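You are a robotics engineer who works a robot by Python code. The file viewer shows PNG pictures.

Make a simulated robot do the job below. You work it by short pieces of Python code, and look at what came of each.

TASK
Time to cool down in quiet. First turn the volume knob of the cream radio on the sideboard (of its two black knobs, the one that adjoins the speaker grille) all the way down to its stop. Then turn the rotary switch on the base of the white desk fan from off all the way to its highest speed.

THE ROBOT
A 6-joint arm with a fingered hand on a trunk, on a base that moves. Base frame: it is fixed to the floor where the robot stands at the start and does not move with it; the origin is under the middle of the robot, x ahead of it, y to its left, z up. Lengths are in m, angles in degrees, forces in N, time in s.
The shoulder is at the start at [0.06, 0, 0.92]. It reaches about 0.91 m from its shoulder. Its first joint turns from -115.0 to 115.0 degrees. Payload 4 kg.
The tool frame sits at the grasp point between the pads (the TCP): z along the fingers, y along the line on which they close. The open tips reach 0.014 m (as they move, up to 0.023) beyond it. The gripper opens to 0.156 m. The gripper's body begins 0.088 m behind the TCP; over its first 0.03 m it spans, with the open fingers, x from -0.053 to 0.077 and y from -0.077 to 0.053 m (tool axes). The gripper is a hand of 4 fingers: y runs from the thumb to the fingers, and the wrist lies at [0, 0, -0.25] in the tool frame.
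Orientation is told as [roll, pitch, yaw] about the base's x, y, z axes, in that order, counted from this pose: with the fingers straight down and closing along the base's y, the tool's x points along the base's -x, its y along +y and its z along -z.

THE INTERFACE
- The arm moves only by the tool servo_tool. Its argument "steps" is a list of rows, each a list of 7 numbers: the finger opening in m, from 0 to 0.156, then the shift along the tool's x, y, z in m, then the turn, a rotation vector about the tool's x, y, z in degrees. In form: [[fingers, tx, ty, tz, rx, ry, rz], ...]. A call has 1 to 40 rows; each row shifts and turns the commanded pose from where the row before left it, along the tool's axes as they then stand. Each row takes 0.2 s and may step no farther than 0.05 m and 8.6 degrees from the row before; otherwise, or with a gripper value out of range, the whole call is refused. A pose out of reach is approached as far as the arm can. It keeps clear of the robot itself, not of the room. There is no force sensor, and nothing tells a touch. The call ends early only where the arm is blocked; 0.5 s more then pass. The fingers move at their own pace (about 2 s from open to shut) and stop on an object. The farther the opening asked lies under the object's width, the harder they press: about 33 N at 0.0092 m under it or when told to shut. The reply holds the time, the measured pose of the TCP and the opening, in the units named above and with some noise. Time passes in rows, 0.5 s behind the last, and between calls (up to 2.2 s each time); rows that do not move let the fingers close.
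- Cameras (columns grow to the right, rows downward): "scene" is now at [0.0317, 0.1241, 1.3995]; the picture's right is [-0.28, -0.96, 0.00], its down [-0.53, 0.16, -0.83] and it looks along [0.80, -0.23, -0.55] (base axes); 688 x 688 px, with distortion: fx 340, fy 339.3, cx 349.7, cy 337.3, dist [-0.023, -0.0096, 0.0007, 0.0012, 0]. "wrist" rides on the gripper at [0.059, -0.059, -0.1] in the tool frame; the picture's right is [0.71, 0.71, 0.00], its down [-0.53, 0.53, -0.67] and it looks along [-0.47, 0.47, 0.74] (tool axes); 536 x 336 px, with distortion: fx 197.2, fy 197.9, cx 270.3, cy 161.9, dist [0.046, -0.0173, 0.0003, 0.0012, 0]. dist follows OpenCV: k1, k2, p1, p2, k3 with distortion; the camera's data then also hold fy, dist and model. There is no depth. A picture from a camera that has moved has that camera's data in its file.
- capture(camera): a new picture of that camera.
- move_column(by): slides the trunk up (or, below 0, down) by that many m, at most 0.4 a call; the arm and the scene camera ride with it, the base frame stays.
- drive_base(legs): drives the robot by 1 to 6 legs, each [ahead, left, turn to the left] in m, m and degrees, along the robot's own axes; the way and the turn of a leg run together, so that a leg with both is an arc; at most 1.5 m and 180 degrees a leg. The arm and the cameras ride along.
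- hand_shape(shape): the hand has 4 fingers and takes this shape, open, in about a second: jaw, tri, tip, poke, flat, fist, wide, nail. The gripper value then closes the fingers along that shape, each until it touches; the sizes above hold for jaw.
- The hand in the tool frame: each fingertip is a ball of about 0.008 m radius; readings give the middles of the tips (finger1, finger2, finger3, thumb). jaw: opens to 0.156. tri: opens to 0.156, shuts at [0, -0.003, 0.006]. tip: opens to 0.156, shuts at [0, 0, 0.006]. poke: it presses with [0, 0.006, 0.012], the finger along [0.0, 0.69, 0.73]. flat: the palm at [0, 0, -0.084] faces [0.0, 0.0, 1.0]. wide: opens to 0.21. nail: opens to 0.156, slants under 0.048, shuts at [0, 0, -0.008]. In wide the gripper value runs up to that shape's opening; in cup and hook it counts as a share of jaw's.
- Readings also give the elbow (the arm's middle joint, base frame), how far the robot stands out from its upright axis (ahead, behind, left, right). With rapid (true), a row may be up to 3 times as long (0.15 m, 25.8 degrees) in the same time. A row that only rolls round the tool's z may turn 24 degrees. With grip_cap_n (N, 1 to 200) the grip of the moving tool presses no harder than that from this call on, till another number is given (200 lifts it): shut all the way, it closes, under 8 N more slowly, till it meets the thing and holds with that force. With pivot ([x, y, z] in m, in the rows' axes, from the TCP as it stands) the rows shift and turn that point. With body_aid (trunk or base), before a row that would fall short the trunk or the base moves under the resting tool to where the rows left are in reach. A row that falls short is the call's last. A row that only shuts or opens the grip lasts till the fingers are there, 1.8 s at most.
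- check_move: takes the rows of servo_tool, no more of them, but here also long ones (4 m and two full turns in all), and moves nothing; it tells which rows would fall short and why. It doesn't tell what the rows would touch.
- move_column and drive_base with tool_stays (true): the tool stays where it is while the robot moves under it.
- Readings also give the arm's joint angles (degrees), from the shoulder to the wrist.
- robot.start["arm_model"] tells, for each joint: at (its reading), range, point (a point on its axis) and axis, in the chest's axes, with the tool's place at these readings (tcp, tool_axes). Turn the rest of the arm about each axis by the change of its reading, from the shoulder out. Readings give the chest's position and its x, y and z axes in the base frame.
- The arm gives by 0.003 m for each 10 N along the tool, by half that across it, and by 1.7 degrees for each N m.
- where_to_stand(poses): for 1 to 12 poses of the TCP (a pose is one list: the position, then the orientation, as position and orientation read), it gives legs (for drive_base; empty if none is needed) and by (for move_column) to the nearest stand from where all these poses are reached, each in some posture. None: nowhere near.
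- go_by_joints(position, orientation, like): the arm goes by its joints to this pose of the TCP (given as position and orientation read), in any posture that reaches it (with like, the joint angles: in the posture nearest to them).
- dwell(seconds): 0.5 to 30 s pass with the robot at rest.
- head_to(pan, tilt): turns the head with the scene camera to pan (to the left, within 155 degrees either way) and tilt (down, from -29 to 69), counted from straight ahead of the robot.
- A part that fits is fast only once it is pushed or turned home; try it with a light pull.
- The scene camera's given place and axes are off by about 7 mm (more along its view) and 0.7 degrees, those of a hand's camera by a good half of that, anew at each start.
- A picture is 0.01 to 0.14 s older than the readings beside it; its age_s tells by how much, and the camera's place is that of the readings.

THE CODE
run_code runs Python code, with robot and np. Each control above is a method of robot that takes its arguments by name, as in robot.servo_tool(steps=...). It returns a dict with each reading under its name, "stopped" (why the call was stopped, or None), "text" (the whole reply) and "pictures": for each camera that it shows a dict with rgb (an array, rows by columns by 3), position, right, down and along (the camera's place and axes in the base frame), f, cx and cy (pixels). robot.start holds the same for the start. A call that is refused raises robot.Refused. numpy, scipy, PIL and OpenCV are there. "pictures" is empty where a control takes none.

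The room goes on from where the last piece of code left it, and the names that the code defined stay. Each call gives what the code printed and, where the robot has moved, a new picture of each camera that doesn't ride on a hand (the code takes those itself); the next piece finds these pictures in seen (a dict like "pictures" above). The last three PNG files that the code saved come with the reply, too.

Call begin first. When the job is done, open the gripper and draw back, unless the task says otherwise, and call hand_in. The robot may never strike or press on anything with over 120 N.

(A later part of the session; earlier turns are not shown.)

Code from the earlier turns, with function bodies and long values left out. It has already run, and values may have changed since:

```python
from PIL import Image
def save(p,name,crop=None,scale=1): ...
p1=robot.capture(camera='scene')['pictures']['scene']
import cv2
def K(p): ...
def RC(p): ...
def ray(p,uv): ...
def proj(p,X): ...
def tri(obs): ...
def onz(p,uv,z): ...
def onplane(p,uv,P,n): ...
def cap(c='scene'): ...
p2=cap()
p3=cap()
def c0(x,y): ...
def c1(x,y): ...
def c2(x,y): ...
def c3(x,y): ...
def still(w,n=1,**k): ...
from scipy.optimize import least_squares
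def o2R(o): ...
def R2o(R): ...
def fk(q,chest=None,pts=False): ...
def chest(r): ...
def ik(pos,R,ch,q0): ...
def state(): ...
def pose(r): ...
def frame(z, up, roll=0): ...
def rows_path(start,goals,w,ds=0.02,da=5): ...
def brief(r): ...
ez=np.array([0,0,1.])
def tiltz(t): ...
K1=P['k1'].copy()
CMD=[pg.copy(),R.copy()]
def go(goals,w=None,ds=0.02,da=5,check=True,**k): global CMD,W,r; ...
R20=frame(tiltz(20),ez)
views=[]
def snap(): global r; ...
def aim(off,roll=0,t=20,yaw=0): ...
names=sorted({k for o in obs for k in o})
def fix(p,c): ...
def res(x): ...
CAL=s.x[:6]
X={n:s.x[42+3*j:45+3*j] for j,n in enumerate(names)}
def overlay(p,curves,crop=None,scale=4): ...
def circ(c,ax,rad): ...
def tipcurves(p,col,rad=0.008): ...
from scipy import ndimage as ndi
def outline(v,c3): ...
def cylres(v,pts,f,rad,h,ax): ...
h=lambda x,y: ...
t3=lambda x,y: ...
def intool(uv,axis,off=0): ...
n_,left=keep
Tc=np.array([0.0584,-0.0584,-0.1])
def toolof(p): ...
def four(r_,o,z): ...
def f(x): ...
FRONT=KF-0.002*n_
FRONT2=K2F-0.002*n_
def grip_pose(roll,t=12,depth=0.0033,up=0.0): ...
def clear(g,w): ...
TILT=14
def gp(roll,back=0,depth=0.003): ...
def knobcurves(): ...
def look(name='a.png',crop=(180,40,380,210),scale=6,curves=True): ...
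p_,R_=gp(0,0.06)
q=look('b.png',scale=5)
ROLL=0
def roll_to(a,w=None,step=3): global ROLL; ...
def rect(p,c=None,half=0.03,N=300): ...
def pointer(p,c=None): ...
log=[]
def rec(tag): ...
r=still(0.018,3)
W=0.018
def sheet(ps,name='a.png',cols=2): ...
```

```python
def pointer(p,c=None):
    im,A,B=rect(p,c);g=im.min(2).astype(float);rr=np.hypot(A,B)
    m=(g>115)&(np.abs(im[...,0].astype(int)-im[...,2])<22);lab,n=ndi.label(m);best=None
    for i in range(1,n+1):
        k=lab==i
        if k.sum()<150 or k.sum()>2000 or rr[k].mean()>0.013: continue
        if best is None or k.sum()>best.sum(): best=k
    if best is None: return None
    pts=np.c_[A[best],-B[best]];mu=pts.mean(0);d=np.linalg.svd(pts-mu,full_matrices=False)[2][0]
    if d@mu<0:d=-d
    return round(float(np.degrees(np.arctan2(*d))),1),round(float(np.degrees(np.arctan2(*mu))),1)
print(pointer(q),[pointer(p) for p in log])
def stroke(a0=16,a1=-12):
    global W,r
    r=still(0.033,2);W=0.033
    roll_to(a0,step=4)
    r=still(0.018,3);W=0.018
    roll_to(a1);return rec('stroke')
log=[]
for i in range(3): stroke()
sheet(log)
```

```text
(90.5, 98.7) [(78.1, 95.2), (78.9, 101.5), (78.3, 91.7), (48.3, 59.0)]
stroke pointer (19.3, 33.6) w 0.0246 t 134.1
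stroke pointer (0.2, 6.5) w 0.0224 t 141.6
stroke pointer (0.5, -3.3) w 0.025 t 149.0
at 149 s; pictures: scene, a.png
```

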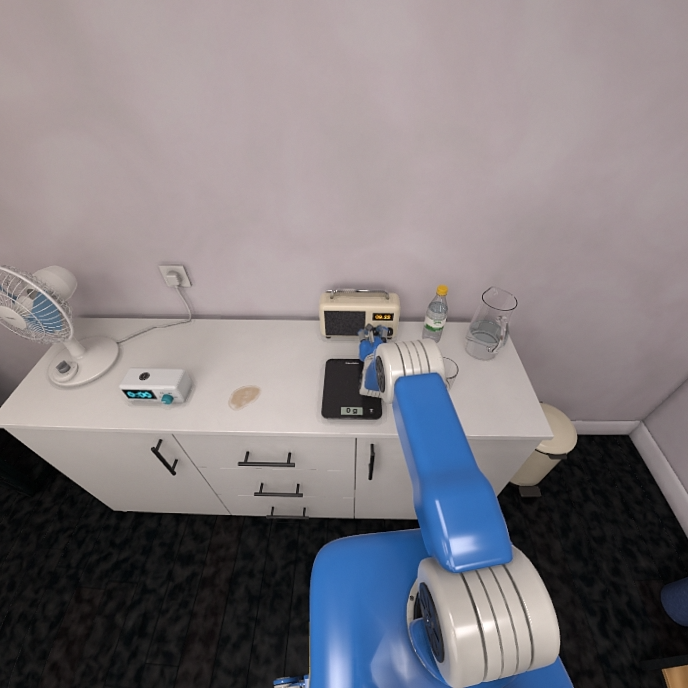

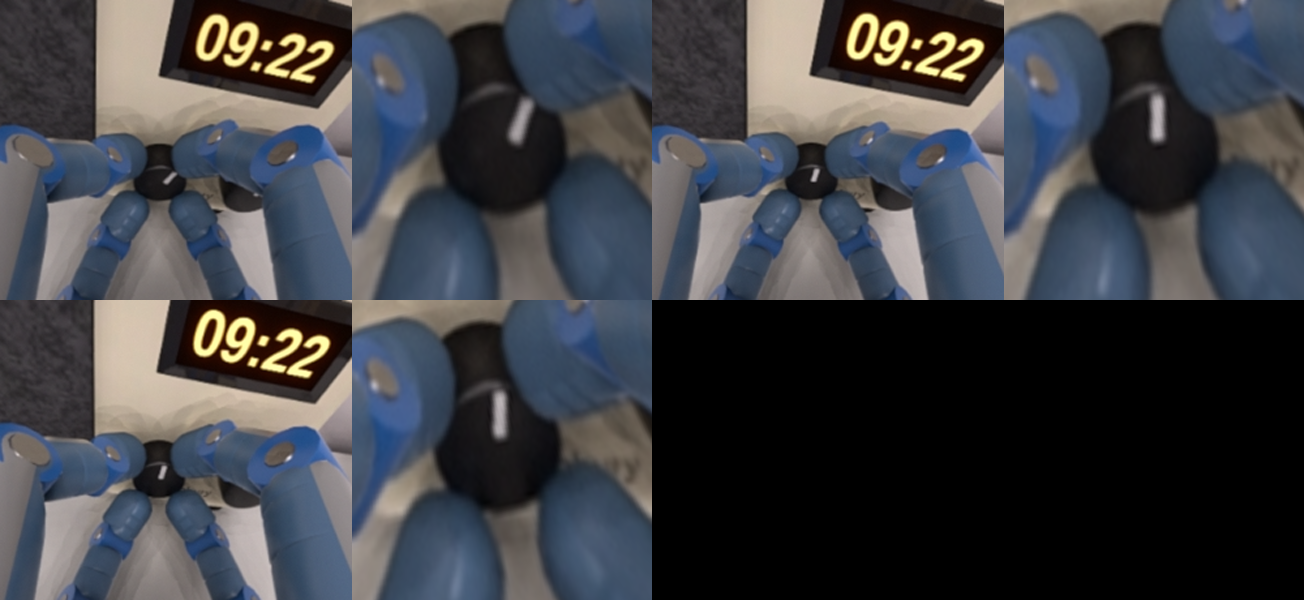

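```python
r=still(0.034,2);W=0.034
roll_to(0,step=4)
go([gp(0,0.01),gp(0,0.045)],ds=0.006)
go((K1-0.06*tiltz(20)+0.03*ez,R20),w=0.08,ds=0.015)
q=snap();print(pointer(q),pointer(q,FRONT2),pointer(views[0],FRONT2))
overlay(fix(q,CAL),knobcurves()+[(X[k][None],'red') for k in names],(0,0,536,200),3).save('a.png')
```

```text
t 153.9 pos [ 0.7668 -0.0032  0.8648] err mm [ 0.4 -0.4 -3.2] rot [-0.2  0.2  0.1] w 0.0326 [-2.9, 70.4, 0.0, 88.4, 10.9, -55.1, 131.0]
t 155.0 pos [ 0.7589 -0.0014  0.9042] err mm [-0.4 -0.2 -4.6] rot [-0.1  0.1 -0. ] w 0.0792 [-2.7, 59.5, 0.0, 96.0, 10.9, -45.9, 130.2]
(-0.2, -0.2) (-2.1, 0.7) (-1.5, 6.6)
at 156 s; pictures: scene, a.png
```

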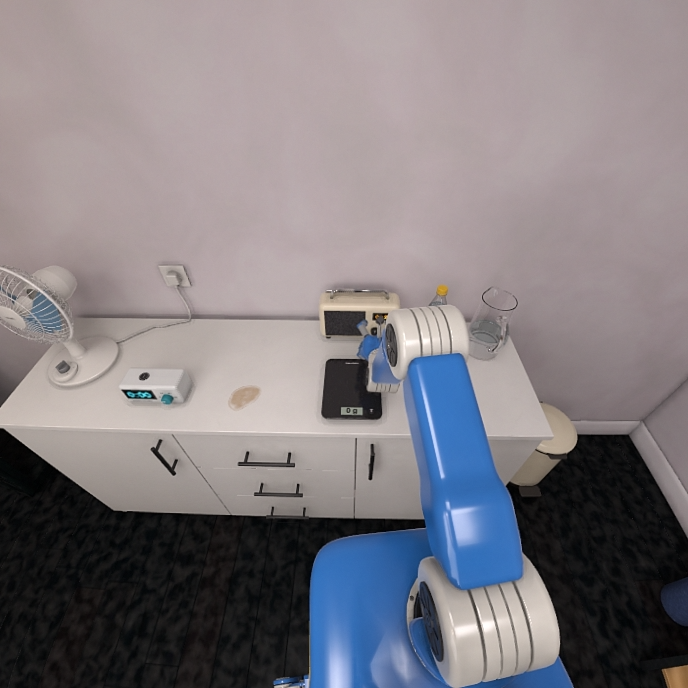

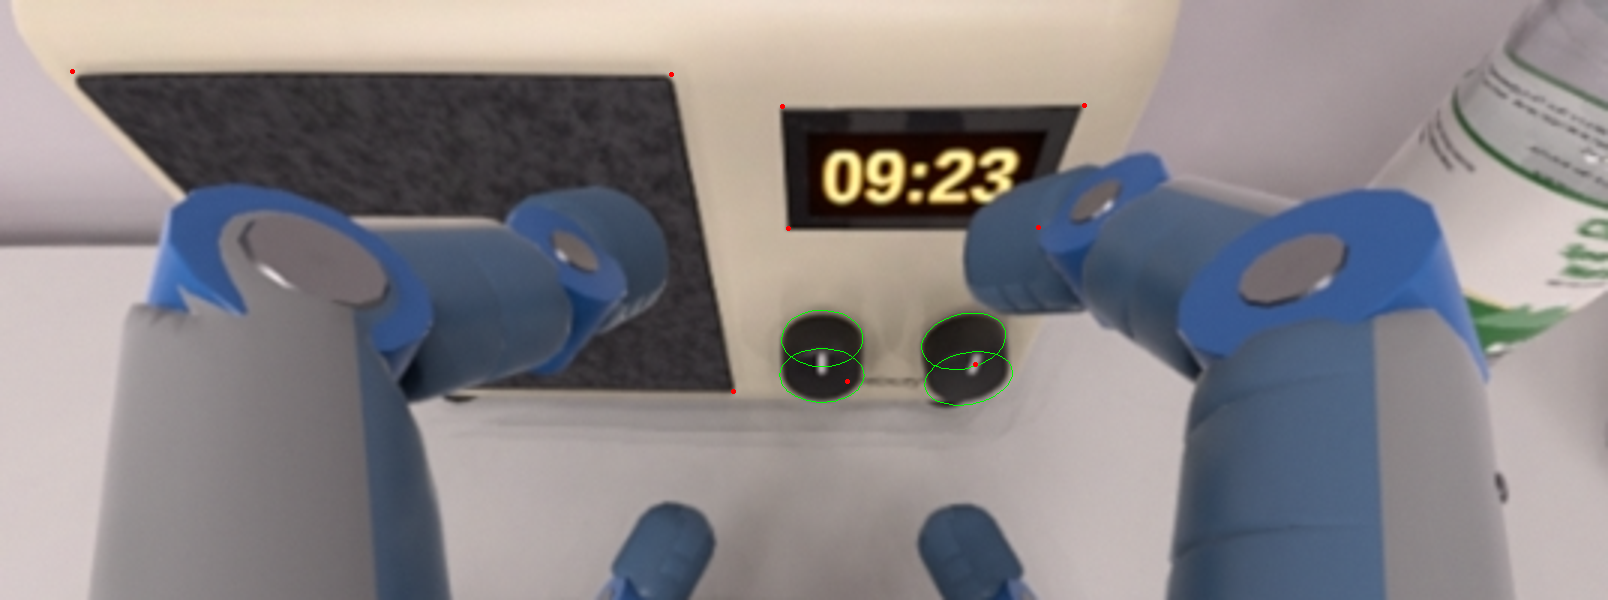

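```python
CMD=list(toolof(q))
go([(CMD[0]-0.05*n_+0.06*ez,R20),(np.array([0.62,0.0,1.15]),R20)],w=0.04,ds=0.03)
robot.head_to(pan=65,tilt=50)
```

```text
t 158.1 pos [0.6222 0.001  1.1506] err mm [2.2 1.  0.6] rot [ 0.1  0.1 -0.1] w 0.0386 [-4.1, 5.7, 0.0, 132.4, 18.9, -29.2, 121.6]
at 160 s; pictures: scene
```

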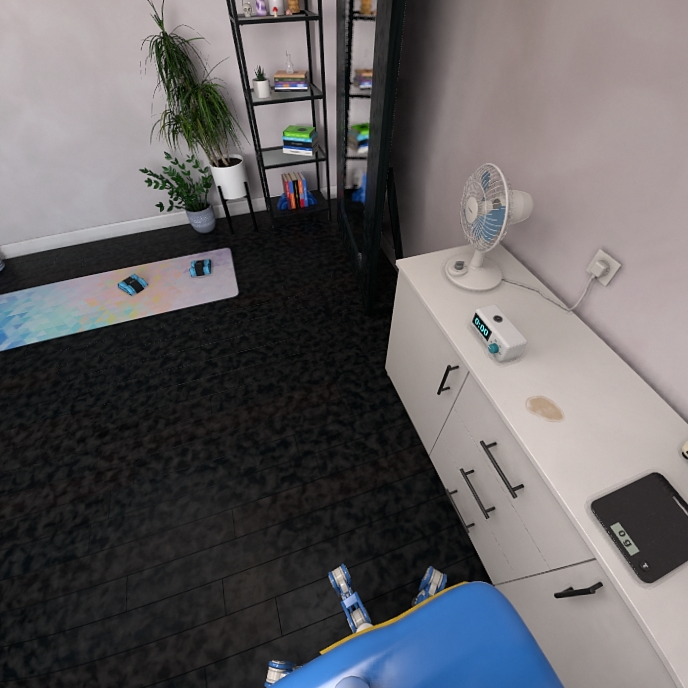

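```python
p4=seen['scene']
print('hub',tri([(p1,(220+147/5-.5,210+309/5-.5)),(p2,(6,295)),(p3,(126,293)),(p4,(469.5,208))]))
print('switch',tri([(p1,(263.2,330)),(p2,(54,362)),(p3,(158.5,341)),(p4,(459,263))]))
for uv in [(369,311),(240,297),(236,249),(0,350)]: print(onz(p4,uv,0))
r=robot.drive_base(legs=[[-0.06,0.0,0],[0.0,0.85,0]]);print(r['text'])
robot.head_to(pan=0,tilt=42)
```

```text
hub (array([0.7425, 0.975 , 1.0619]), [array([-0.6, -0.4]), array([-0.4,  0.6]), array([ 0.3, -1. ]), array([-0. ,  0.9])])
switch (array([0.7577, 0.9638, 0.8502]), [array([-0.2, -0.3]), array([-0.2,  0.7]), array([-0.1, -0.2]), array([0.4, 0.2])])
[0.7609 1.612  0.    ]
[0.0112 2.1119 0.    ]
[0.1109 2.6836 0.    ]
[-1.4947  2.2955  0.    ]
time_s: 172.4
position: [0.5596, 0.8404, 1.1523]
orientation: [-62.9, 41.9, 103.2]
width: 0.0384
shape: jaw
fingertips: [[0.0269, 0.0001, 0.0068], [-0.0004, 0.0278, 0.006], [-0.0287, 0.0005, 0.006], [0.0001, -0.0274, 0.0057]]
joint angles: [-4.1, 5.8, 0.0, 132.4, 19.0, -29.4, 121.6]
elbow: [0.0668, 0.8469, 1.4716]
trunk travel left (down, up): [-0.723, 0.267]
robot x, y, heading: [-0.0617, 0.8377, -0.1]
stands out: [0.648, 0.336, 0.378, 0.372]
chest position: [-0.0604, 0.8404, 1.1684]
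chest axes: [[1.0, 0.0007, 0.0002], [-0.0007, 1.0, -0.0003], [-0.0002, 0.0003, 1.0]]
head pan, tilt: [65.1, 50.0]
at 174 s; pictures: scene
```

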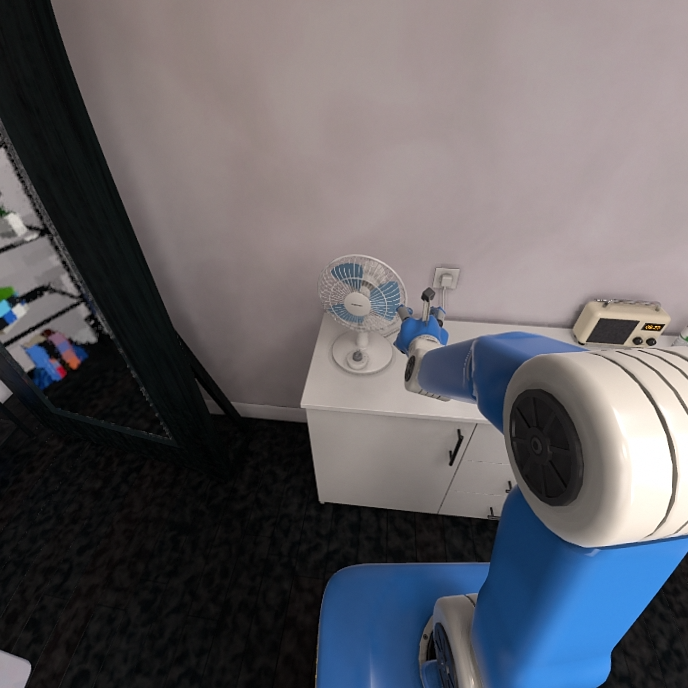

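```python
p5=seen['scene']
r=robot.drive_base(legs=[[0.06,0.14,0]]);brief(r);print(r['robot x, y, heading'])
q=snap();CMD=list(toolof(q))
SW=np.array([0.757,0.963,0.85])
go([(np.array([0.60,0.975,1.0]),frame(tiltz(15),ez)),(np.array([0.65,0.972,0.92]),frame(tiltz(15),ez))],w=0.09,ds=0.025)
f0=snap();save(f0,'a.png',scale=3)
save(p5,'b.png',(300,240,430,390),7)
```

```text
{'time_s': 177.3, 'stopped': None, 'position': [0.6194, 0.9835, 1.1516], 'orientation': [-62.9, 41.8, 103.3], 'width': 0.0384, 'joint angles': [-4.1, 5.7, 0.0, 132.5, 18.9, -29.4, 121.6]}
[-0.0, 0.9815, 0.1]
t 180.4 pos [0.6507 0.9712 0.9199] err mm [ 0.7 -0.8 -0.1] rot [ 0.  -0.1  0.1] w 0.0894 [-2.1, 52.9, 0.0, 119.5, 8.3, -67.4, 134.0]
at 181 s; pictures: scene, a.png, b.png
```

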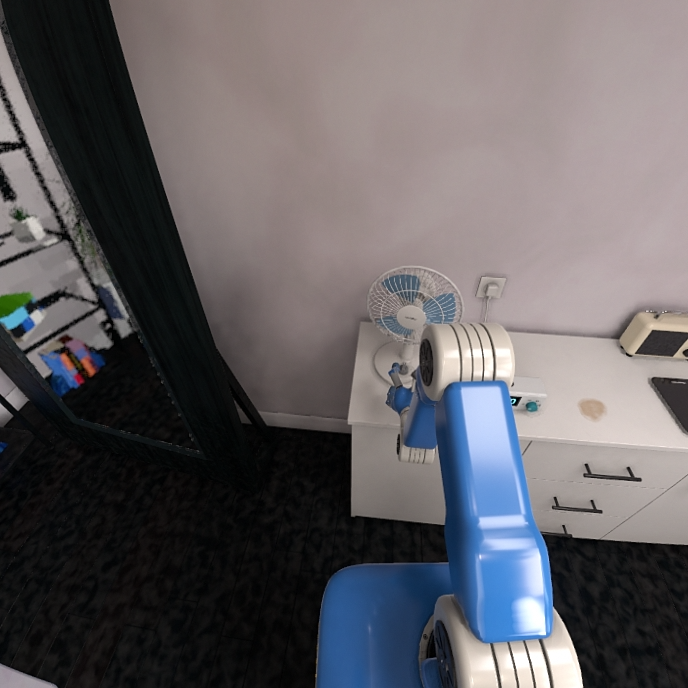

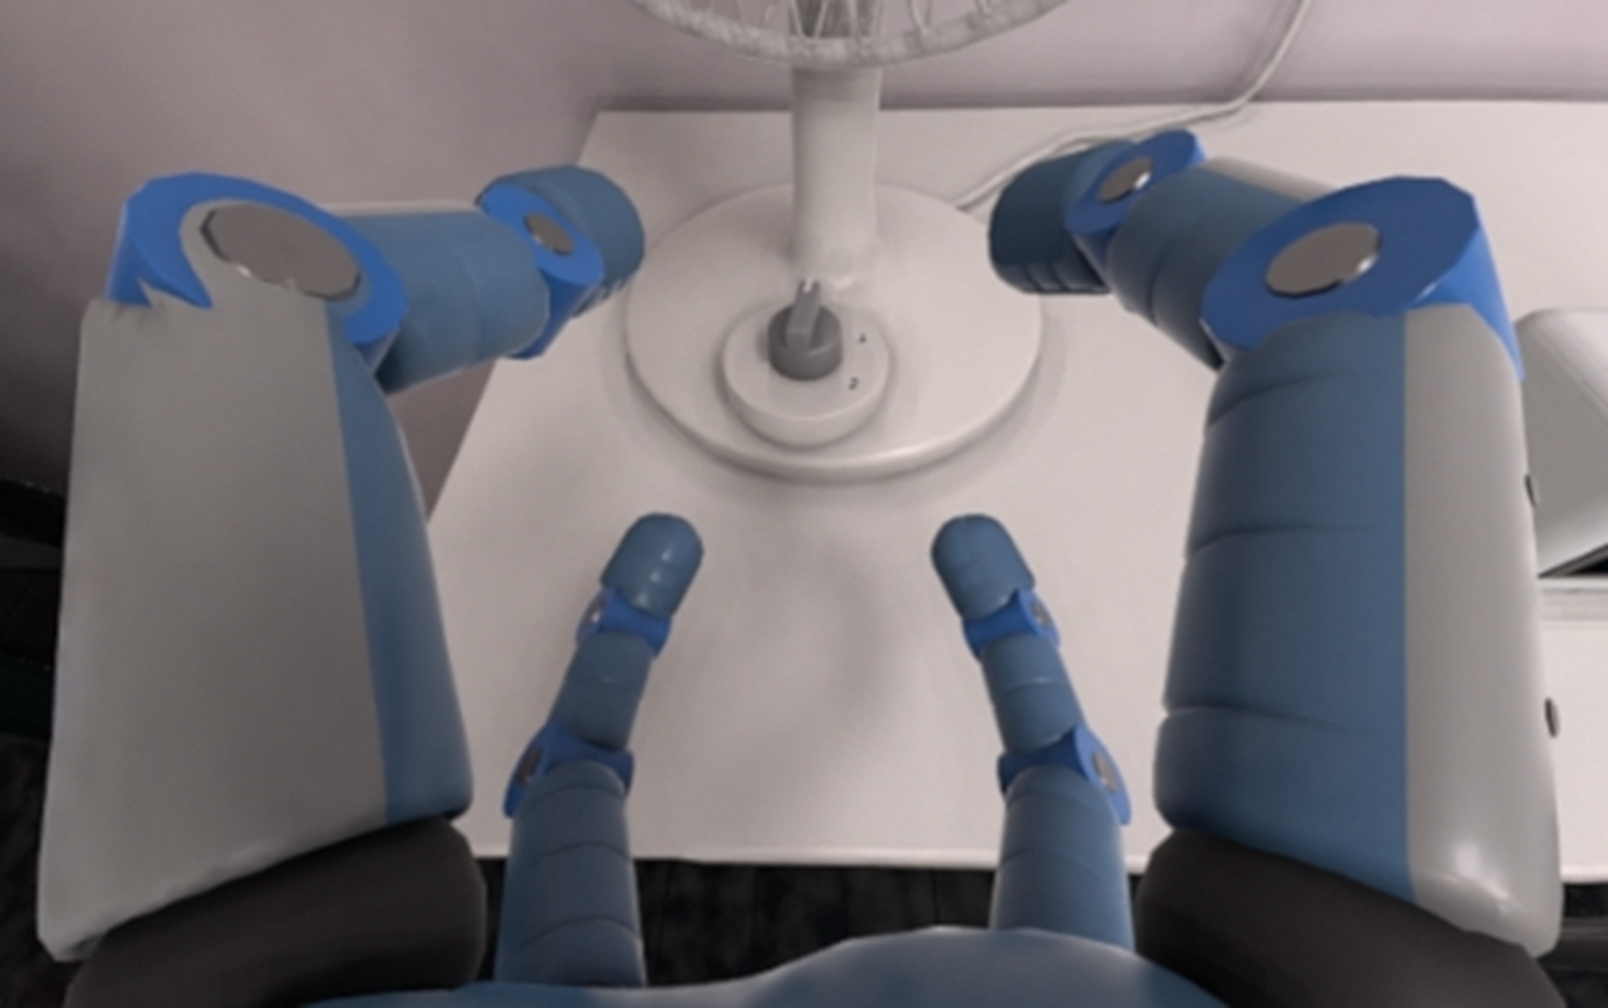

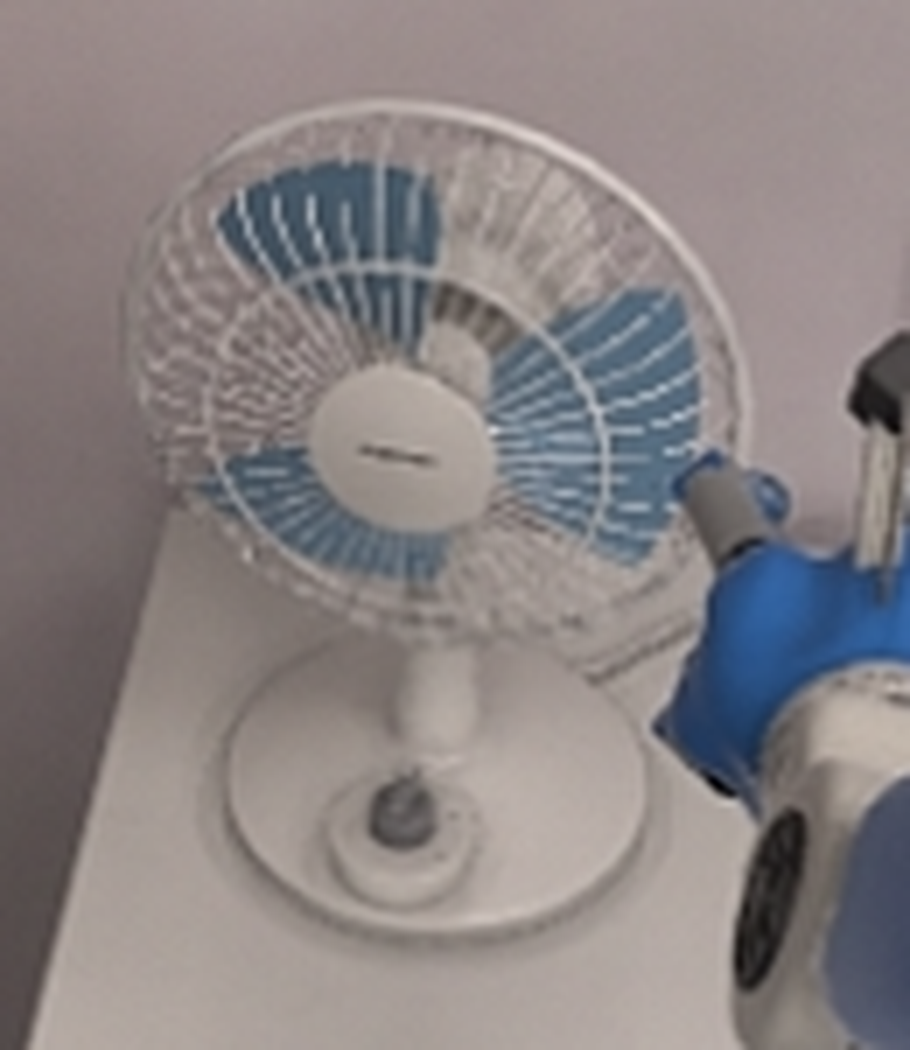

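```python
def zdir(t,yaw): 
    y=np.radians(yaw);t=np.radians(t);return np.array([np.cos(y)*np.cos(t),np.sin(y)*np.cos(t),-np.sin(t)])
def sync():
    global CMD
    p=snap();CMD=list(toolof(p));return p
FV=[f0]
for d,t,yaw,up in [(0.05,20,-12,0.035),(0.06,22,-45,0.035),(0.06,22,20,0.035),(0.05,42,-12,0.02)]:
    z=zdir(t,yaw);go((SW-d*z+up*ez,frame(z,ez)),w=0.08,ds=0.015);FV.append(sync())
for i in range(2):
    Image.fromarray(np.vstack([FV[2*i+1]['rgb'],FV[2*i+2]['rgb']])).resize((1072,1344),Image.LANCZOS).save(f'v{i}.png')
FF=[fix(p,CAL) for p in FV]
ims=[];crops=[]
for q in FF[1:]:
    c=proj(q,SW-0.01*ez)[0].astype(int);crops.append((c[0]-50,c[1]-45));ims.append(np.array(overlay(q,[],(c[0]-50,c[1]-45,c[0]+50,c[1]+45),7)))
Image.fromarray(np.vstack([np.hstack(ims[:2]),np.hstack(ims[2:])])).save('c.png');print(crops)
```

```text
t 182.3 pos [0.7124 0.9734 0.9   ] err mm [ 1.4  0.6 -2.1] rot [0.1 0.  0.1] w 0.08 [-5.1, 57.0, 0.0, 104.5, 20.5, -52.6, 128.3]
t 184.7 pos [0.7183 1.0019 0.9076] err mm [ 0.6 -0.4  0.1] rot [-0.3 -0.1  0. ] w 0.08 [-20.2, 64.7, 0.0, 79.9, 83.5, -57.8, 96.5]
t 188.5 pos [0.703  0.9461 0.9085] err mm [-1.7  2.1  1. ] rot [ 0.3  0.  -0. ] w 0.0801 [15.6, 56.0, 0.0, 101.7, -44.1, -51.0, 151.7]
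t 191.1 pos [0.7198 0.972  0.9036] err mm [-0.9  1.3  0.1] rot [-0.1 -0.2 -0.1] w 0.0801 [-3.1, 48.9, 0.0, 97.7, 40.5, -17.4, 106.1]
[(np.int64(222), np.int64(93)), (np.int64(221), np.int64(87)), (np.int64(221), np.int64(88)), (np.int64(222), np.int64(71))]
at 192 s; pictures: scene, v0.png, v1.png, c.png
```

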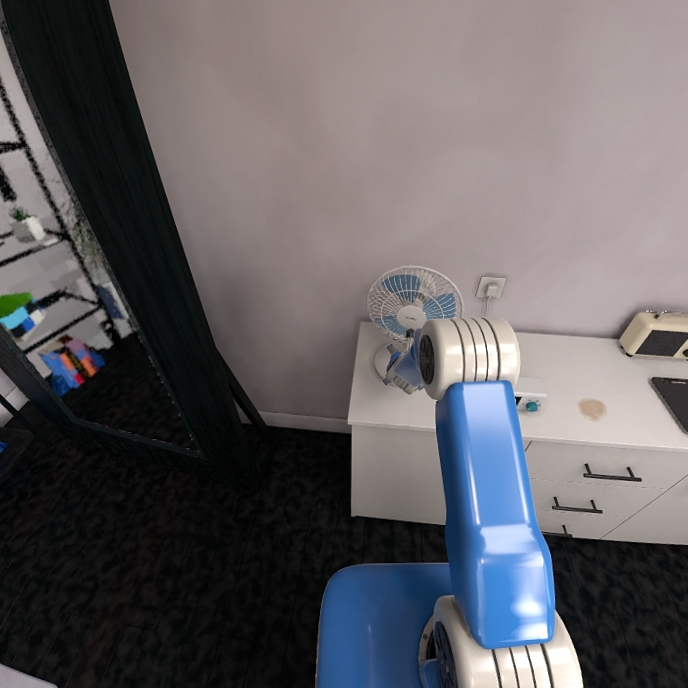

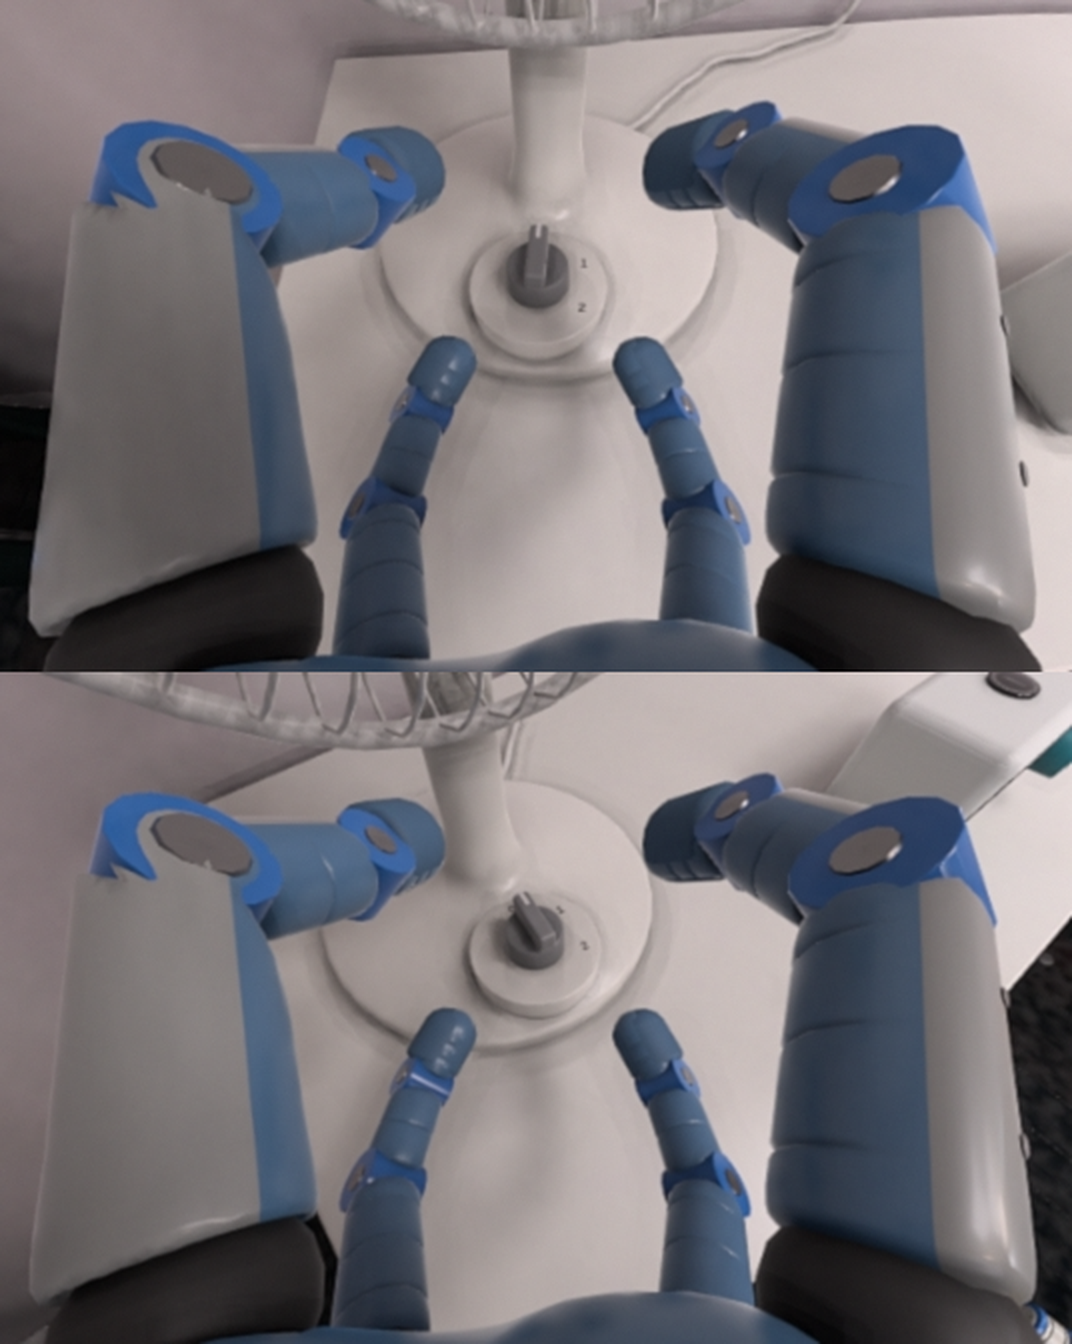

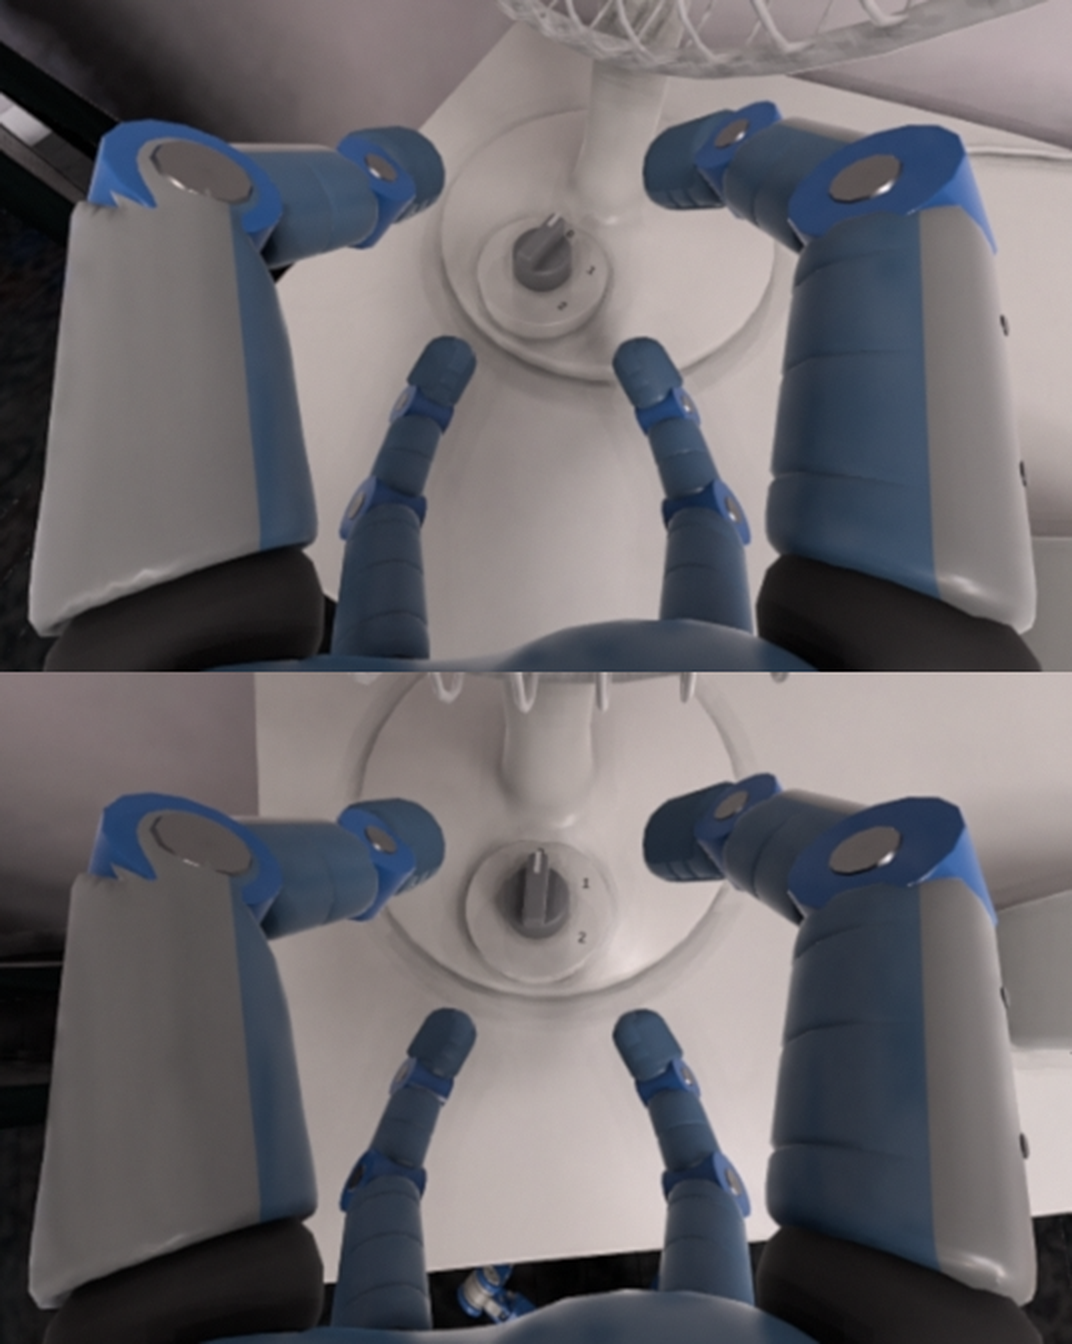

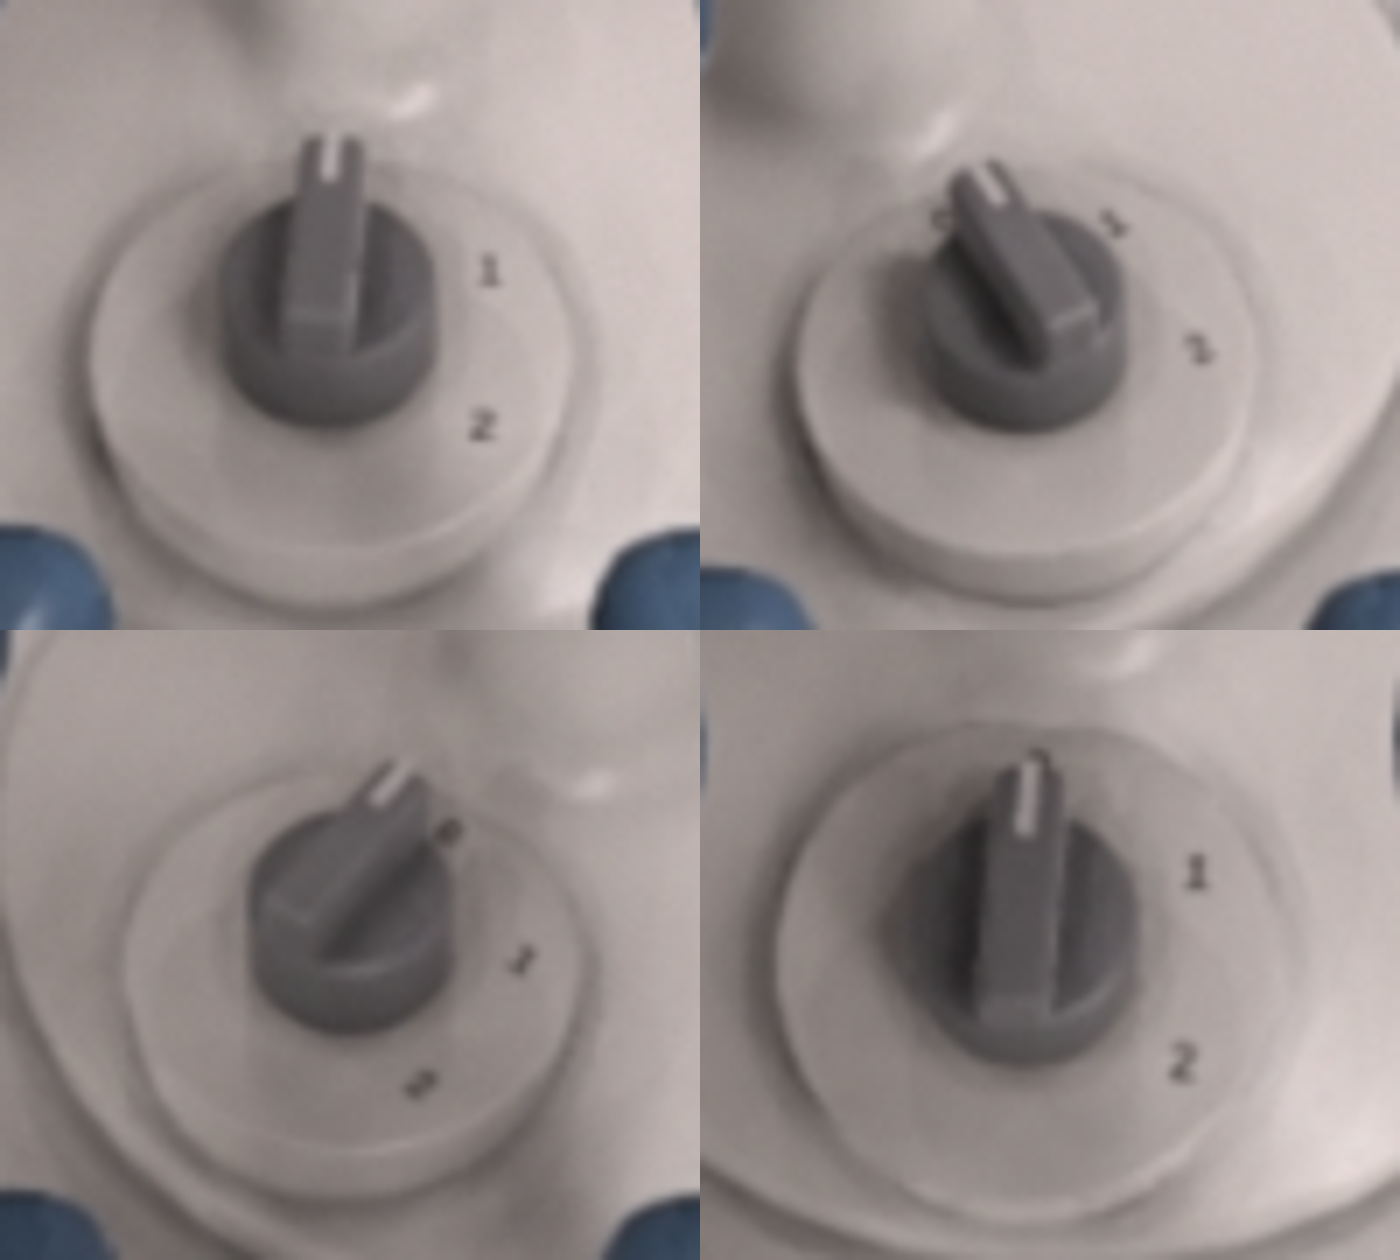

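```python
def cc(i,x,y):
    x-=700*(i%2);y-=630*(i//2);return (FF[i+1],(crops[i][0]+x/7-.5,crops[i][1]+y/7-.5))
Y={}
for n,o in dict(l1=[cc(0,489,270),cc(1,1113,225),cc(2,521,961),cc(3,1197,873)],
 l2=[cc(0,483,425),cc(1,1199,349),cc(2,421,1085),cc(3,1184,1063)],
 l0=[cc(1,945,222),cc(2,449,833),cc(3,1038,764)],
 mk_in=[cc(0,329,181),cc(1,1002,205),cc(2,376,802),cc(3,1024,836)],
 mk_out=[cc(0,332,134),cc(1,977,167),cc(2,408,762),cc(3,1031,761)],
 tailL=[cc(0,287,316),cc(1,1048,328),cc(2,265,900),cc(3,980,1001)],
 tailR=[cc(0,352,318),cc(1,1094,308),cc(2,310,923),cc(3,1050,1005)],
 footR=[cc(0,354,355),cc(2,320,963),cc(3,1052,1022)]).items():
    Y[n],e=tri(o);print(n,Y[n],np.abs(e).max())
# knob body as a cylinder
pts={0:[(219,290),(222,350),(260,405),(325,430),(390,412),(437,345),(437,285),(415,228),(245,225)],
1:[(925,310),(935,380),(975,420),(1030,434),(1090,412),(1127,355),(1126,285),(1095,230),(1050,210)],
2:[(247,900),(250,970),(285,1018),(345,1036),(410,1018),(453,970),(455,895),(275,838),(330,810)],
3:[(915,985),(955,1045),(1025,1068),(1095,1040),(1137,975),(1138,915),(1100,840),(950,840)]}
f=lambda x:np.concatenate([cylres(FF[i+1],np.array([cc(i,*a)[1] for a in pts[i]]),x[:3],x[3],x[4],ez) for i in pts])
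s4=least_squares(f,[0.755,0.965,0.83,0.014,0.01],x_scale=0.001);print('cyl',s4.x,np.abs(s4.fun).max())
C=s4.x[:3].copy()
for k in Y: d=Y[k]-C;print(k,'ang',np.degrees(np.arctan2(d[1],d[0])).round(1),'r',np.hypot(*d[:2]).round(4),'h',d[2].round(4))
```

```text
l1 [0.7672 0.9403 0.8331] 1.1
l2 [0.7409 0.948  0.8332] 1.4
l0 [0.7878 0.959  0.8324] 0.9
mk_in [0.7665 0.965  0.8607] 1.7
mk_out [0.7747 0.9627 0.8606] 1.4
tailL [0.7478 0.9743 0.8587] 1.5
tailR [0.7459 0.9666 0.8584] 1.8
footR [0.7458 0.9658 0.8497] 1.4
cyl [0.7603 0.9666 0.8331 0.0157 0.0132] 1.7685041205913876
l1 ang -75.2 r 0.0272 h 0.0
l2 ang -136.1 r 0.0269 h 0.0001
l0 ang -15.5 r 0.0285 h -0.0007
mk_in ang -14.7 r 0.0064 h 0.0276
mk_out ang -15.1 r 0.0149 h 0.0275
tailL ang 148.5 r 0.0147 h 0.0256
tailR ang -179.9 r 0.0143 h 0.0253
footR ang -176.8 r 0.0145 h 0.0166
at 192 s; pictures: none, as the robot has not moved
```

```python
O=dict(l1=[(0,489,270),(1,1113,225),(2,521,961),(3,1197,873)],l2=[(0,483,425),(1,1199,349),(2,421,1085),(3,1184,1063)],l0=[(1,945,222),(2,449,833),(3,1038,764)],
 mk_in=[(0,329,181),(1,1002,205),(2,376,802),(3,1024,836)],mk_out=[(0,332,134),(1,977,167),(2,408,762),(3,1031,761)],tailL=[(0,287,316),(1,1048,328),(2,265,900),(3,980,1001)],tailR=[(0,352,318),(1,1094,308),(2,310,923),(3,1050,1005)])
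nm=list(O)
def f(x):
    cams=[fix(FF[i+1],x[6*i:6*i+6]) for i in range(4)];out=[]
    for j,n in enumerate(nm):
        for (i,a,b) in O[n]: out+=list((proj(cams[i],x[29+3*j:32+3*j])[0]-cc(i,a,b)[1])/0.3)
    for i in pts: out+=list(cylres(cams[i],np.array([cc(i,*a)[1] for a in pts[i]]),x[24:27],x[27],x[28],ez)/0.3)
    for i in range(4): out+=list(x[6*i:6*i+3]/0.001)+list(x[6*i+3:6*i+6]/0.002)
    return np.array(out)
s5=least_squares(f,np.r_[np.zeros(24),s4.x,np.concatenate([Y[n] for n in nm])],x_scale=0.001)
print(np.sqrt(np.mean(s5.fun**2)),s5.x[24:29],(s5.x[:24].reshape(4,6)[:,:3]*1000).round(1))
C=s5.x[24:27].copy();Y={n:s5.x[29+3*j:32+3*j] for j,n in enumerate(nm)}
for k in Y: d=Y[k]-C;print(k,'ang',np.degrees(np.arctan2(d[1],d[0])).round(1),'r',np.hypot(*d[:2]).round(4),'h',d[2].round(4))
FG=[FF[0]]+[fix(FF[i+1],s5.x[6*i:6*i+6]) for i in range(4)]
# rim: centre line of the rim tube
s7=lambda x,y:(300+x/7-.5,240+y/7-.5);s5_=lambda x,y:(220+x/5-.5,210+y/5-.5)
rim=[(FG[0],[t3(680,17),t3(760,44),t3(840,52),t3(930,44),t3(1010,16)]),
(FG[1],[h(420,13),h(480,31),h(545,35),h(620,29),h(690,12)]),
(FG[2],[h(130,18),h(250,54),h(350,64),h(450,56),h(530,34)]),
(FG[3],[h(560,32),h(640,58),h(740,66),h(850,50),h(960,22)]),
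(p5,[s7(400,105),s7(250,145),s7(560,150),s7(690,270),s7(745,420),s7(128,310)]),
(p1,[s5_(170,76),s5_(250,135),s5_(310,250),s5_(332,370),s5_(315,460)])]
def rimax(x): return np.array([np.cos(x[4])*np.cos(x[5]),np.sin(x[4])*np.cos(x[5]),np.sin(x[5])])
def f(x):
    ax=rimax(x);a=np.cross(ax,ez);a/=np.linalg.norm(a);b=np.cross(ax,a);t=np.linspace(0,2*np.pi,1500)
    cp=x[:3]+x[3]*(np.outer(np.cos(t),a)+np.outer(np.sin(t),b));out=[]
    for p,uvs in rim:
        for uv in uvs:
            o,d=ray(p,uv);e=cp-o;e-=np.outer(e@d,d);out.append(np.linalg.norm(e,axis=1).min())
    return np.array(out)*1000
s6=least_squares(f,[0.785,0.96,1.062,0.125,np.radians(-15),0],x_scale=0.01,diff_step=1e-4);print('rim',s6.x[:4],np.degrees(s6.x[4:]),s6.fun.round(1))
print('hub',tri([(p1,(220+147/5-.5,210+309/5-.5)),(p2,(6,295)),(p3,(126,293)),(p5,s7(398,456))]))
```

```text
0.9216303106656816 [0.7598 0.9664 0.8338 0.0155 0.0138] [[ 0.4 -0.4  0.2]
 [ 0.6  0.2 -2.3]
 [-1.   0.5  1. ]
 [ 0.5 -1.3  1. ]]
l1 ang -75.5 r 0.0269 h 0.0006
l2 ang -136.3 r 0.0267 h 0.0006
l0 ang -15.2 r 0.0285 h -0.0006
mk_in ang -14.5 r 0.0063 h 0.0278
mk_out ang -15.0 r 0.015 h 0.0275
tailL ang 148.3 r 0.0145 h 0.0255
tailR ang -179.7 r 0.0143 h 0.0254
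rim [0.7834 0.9589 1.0644 0.1309] [-15.3941   1.4606] [0.3 0.8 1.3 0.7 0.8 0.3 0.4 0.5 0.4 0.2 0.8 0.8 0.8 1.5 0.3 1.1 0.3 0.7
 1.1 1.9 1.8 1.7 0.7 2.2 0.1 1.  0.1 0.3 0.4 0.3 0.4]
hub (array([0.7402, 0.9719, 1.0627]), [array([-0.4, -0.3]), array([-0.2,  0.7]), array([ 0.6, -0.7]), array([0.1, 0.3])])
at 192 s; pictures: none, as the robot has not moved
```

```python
RIMC=s6.x[:3];FAX=rimax(s6.x);FYAW=-15.4
def fan_pose(dpsi,t=25,roll=0,zb=0.8450,back=0.0,lat=0.0235,fw=0.0):
    z=zdir(t,FYAW+dpsi);R=frame(z,ez,0);up=(R[:,0]-R[:,1])/np.sqrt(2)
    p=np.array([C[0],C[1],zb])+lat*up-0.006*z-back*z+fw*zdir(0,FYAW+dpsi)
    return p,frame(z,ez,roll)
def hand_pts(g,w):
    p,R=g;rt=w/2+0.008;dr=rt-0.025
    chain=np.array([[rt,0.006],[0.039+0.85*dr,-0.0146],[0.056+0.5*dr,-0.042],[0.04,-0.088]]);rad=[0.008,0.009,0.0105,0.012];out=[]
    for d in ([1,0],[0,1],[-1,0],[0,-1]):
        for i in range(3):
            for u in np.linspace(0,1,12):
                c=chain[i]*(1-u)+chain[i+1]*u;out.append(np.r_[p+R@np.array([d[0]*c[0],d[1]*c[0],c[1]]),rad[i]*(1-u)+rad[i+1]*u])
    fing=np.array(out)
    body=np.vstack([np.c_[circ(p-R[:,2]*z,R[:,2],0.053),np.zeros(49)] for z in (0.088,0.12)])
    cam=np.r_[p+R@Tc,0.022][None]
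    return fing,body,cam
def cage_d(S):
    e=S[:,:3]-RIMC;a=e@FAX;ra=np.linalg.norm(e-np.outer(a,FAX),axis=1)
    cyl=np.hypot(np.maximum(0,-0.046-a),np.maximum(0,ra-0.135))-S[:,3]
    rim_=np.hypot(a,ra-0.131)-0.005-S[:,3]
    return round(cyl.min()*1000,1),round(rim_.min()*1000,1)
def fclear(g,w):
    fi,bo,ca=hand_pts(g,w);al=np.vstack([fi,bo,ca])
    plate=np.hypot(np.maximum(0,np.linalg.norm(fi[:,:2]-C[:2],axis=1)-0.037),np.maximum(0,fi[:,2]-0.8342))-fi[:,3]
    return dict(cage_f=cage_d(fi),cage_b=cage_d(bo)[0],cage_cam=cage_d(ca)[0],plate=round(plate.min()*1000,1),low=round((al[:,2]-al[:,3]).min(),4))
for t in (20,25,30):
  for roll in (0,-90):
    for dp in (35,20,0,-35):
        print(t,roll,dp,str(fclear(fan_pose(dp,t,roll),0.056)).replace('np.float64',''))
ch=chest(r)
for dp in (40,20,0,-20,-40): print(dp,ik(*fan_pose(dp,22,-90),ch,[0,55,0,100,0,-45,40]))
```

```text
20 0 35 {'cage_f': ((1.8), (11.4)), 'cage_b': (17.9), 'cage_cam': (10.7), 'plate': (-0.8), 'low': (0.8321)}
20 0 20 {'cage_f': ((0.8), (19.1)), 'cage_b': (32.8), 'cage_cam': (18.4), 'plate': (-0.8), 'low': (0.8321)}
20 0 0 {'cage_f': ((0.6), (27.3)), 'cage_b': (43.9), 'cage_cam': (22.2), 'plate': (-0.8), 'low': (0.8321)}
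20 0 -35 {'cage_f': ((2.5), (11.8)), 'cage_b': (18.2), 'cage_cam': (10.7), 'plate': (-0.8), 'low': (0.8321)}
20 -90 35 {'cage_f': ((1.8), (11.4)), 'cage_b': (17.9), 'cage_cam': (85.7), 'plate': (-0.8), 'low': (0.8321)}
20 -90 20 {'cage_f': ((0.8), (19.1)), 'cage_b': (32.8), 'cage_cam': (79.5), 'plate': (-0.8), 'low': (0.8321)}
20 -90 0 {'cage_f': ((0.6), (27.3)), 'cage_b': (43.9), 'cage_cam': (64.3), 'plate': (-0.8), 'low': (0.8321)}
20 -90 -35 {'cage_f': ((2.5), (11.8)), 'cage_b': (18.2), 'cage_cam': (44.3), 'plate': (-0.8), 'low': (0.8321)}
25 0 35 {'cage_f': ((-2.7), (5.4)), 'cage_b': (9.9), 'cage_cam': (0.7), 'plate': (0.9), 'low': (0.835)}
25 0 20 {'cage_f': ((-3.3), (14.3)), 'cage_b': (24.8), 'cage_cam': (6.9), 'plate': (0.9), 'low': (0.835)}
25 0 0 {'cage_f': ((-2.7), (23.8)), 'cage_b': (34.4), 'cage_cam': (10.0), 'plate': (0.9), 'low': (0.835)}
25 0 -35 {'cage_f': ((-1.9), (5.8)), 'cage_b': (9.8), 'cage_cam': (0.7), 'plate': (0.9), 'low': (0.835)}
25 -90 35 {'cage_f': ((-2.7), (5.4)), 'cage_b': (9.9), 'cage_cam': (79.8), 'plate': (0.9), 'low': (0.835)}
25 -90 20 {'cage_f': ((-3.3), (14.3)), 'cage_b': (24.8), 'cage_cam': (72.6), 'plate': (0.9), 'low': (0.835)}
25 -90 0 {'cage_f': ((-2.7), (23.8)), 'cage_b': (34.4), 'cage_cam': (56.1), 'plate': (0.9), 'low': (0.835)}
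25 -90 -35 {'cage_f': ((-1.9), (5.8)), 'cage_b': (9.8), 'cage_cam': (35.8), 'plate': (0.9), 'low': (0.835)}
30 0 35 {'cage_f': ((-8.1), (-0.2)), 'cage_b': (2.0), 'cage_cam': (-9.6), 'plate': (1.1), 'low': (0.8353)}
30 0 20 {'cage_f': ((-7.8), (8.7)), 'cage_b': (16.4), 'cage_cam': (-4.9), 'plate': (1.1), 'low': (0.8353)}
30 0 0 {'cage_f': ((-5.9), (19.7)), 'cage_b': (24.6), 'cage_cam': (-2.6), 'plate': (1.1), 'low': (0.8353)}
30 0 -35 {'cage_f': ((-7.4), (0.2)), 'cage_b': (2.2), 'cage_cam': (-9.6), 'plate': (1.1), 'low': (0.8353)}
30 -90 35 {'cage_f': ((-8.1), (-0.2)), 'cage_b': (2.0), 'cage_cam': (73.8), 'plate': (1.1), 'low': (0.8353)}
30 -90 20 {'cage_f': ((-7.8), (8.7)), 'cage_b': (16.4), 'cage_cam': (65.5), 'plate': (1.1), 'low': (0.8353)}
30 -90 0 {'cage_f': ((-5.9), (19.7)), 'cage_b': (24.6), 'cage_cam': (47.7), 'plate': (1.1), 'low': (0.8353)}
30 -90 -35 {'cage_f': ((-7.4), (0.2)), 'cage_b': (2.2), 'cage_cam': (27.7), 'plate': (1.1), 'low': (0.8353)}
40 (array([ 13. ,  68.3,   0. ,  82.3, -51. , -46.5,  69.4]), 0.0)
20 (array([  4.4,  65. ,   0. ,  90.6, -11.9, -44. ,  50.3]), 0.0)
0 (array([ -5. ,  65.8,   0. ,  88.5,  27.7, -44.5,  32.5]), 0.0)
-20 (array([-12.5,  70.9,   0. ,  75.9,  65.5, -49.2,  12.5]), 0.0)
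-40 (array([-16.5,  82.9,   0. ,  49.3,  95.5, -62.4,  -7.7]), 0.0)
at 192 s; pictures: none, as the robot has not moved
```

```python
def sync():
    global CMD
    p=snap();a,Ra=toolof(p);b=p['tool'][0];est=(a+b)/2
    print('est-cmd mm',((est-CMD[0])*1000).round(1),'cam-tcp',((a-b)*1000).round(1))
    if np.linalg.norm(est-CMD[0])>0.0018: CMD[0]=CMD[0]+0.7*(est-CMD[0])
    return p
FT=22;ZB=0.8456
def fp(dp,back=0,up=0):
    p,R=fan_pose(dp,FT,0,ZB,back);return (p+up*ez,R)
def swcurves(): return [(circ(C+h_*ez,ez,0.0155),'lime') for h_ in (0,0.0138)]+[(Y[k][None],'red') for k in ('l0','l1','l2')]
def flook(name='a.png',crop=(170,60,370,250),scale=5):
    p=sync();overlay(fix(p,CAL),swcurves(),crop,scale).save(name);print('w',r['width'],p['tips'].tolist());return p
CMD[1]=frame(zdir(42,-12),ez)
go([fp(0,0.07,0.01),fp(0,0.03,0.002)],w=0.058,ds=0.01,da=4)
q=flook()
```

```text
t 194.5 pos [0.7371 0.9734 0.8845] err mm [1.  0.5 1.6] rot [-0.  -0.  -0.2] w 0.057 [-6.4, 60.8, 0.0, 96.5, 28.1, -47.3, 123.5]
est-cmd mm [0.7 0.3 2. ] cam-tcp [-0.8  0.1  0.8]
w 0.057 [[0.0368, 0.0, 0.0052], [-0.0003, 0.0367, 0.0058], [-0.0367, 0.0, 0.0058], [-0.0001, -0.0371, 0.0067]]
at 195 s; pictures: scene, a.png
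```

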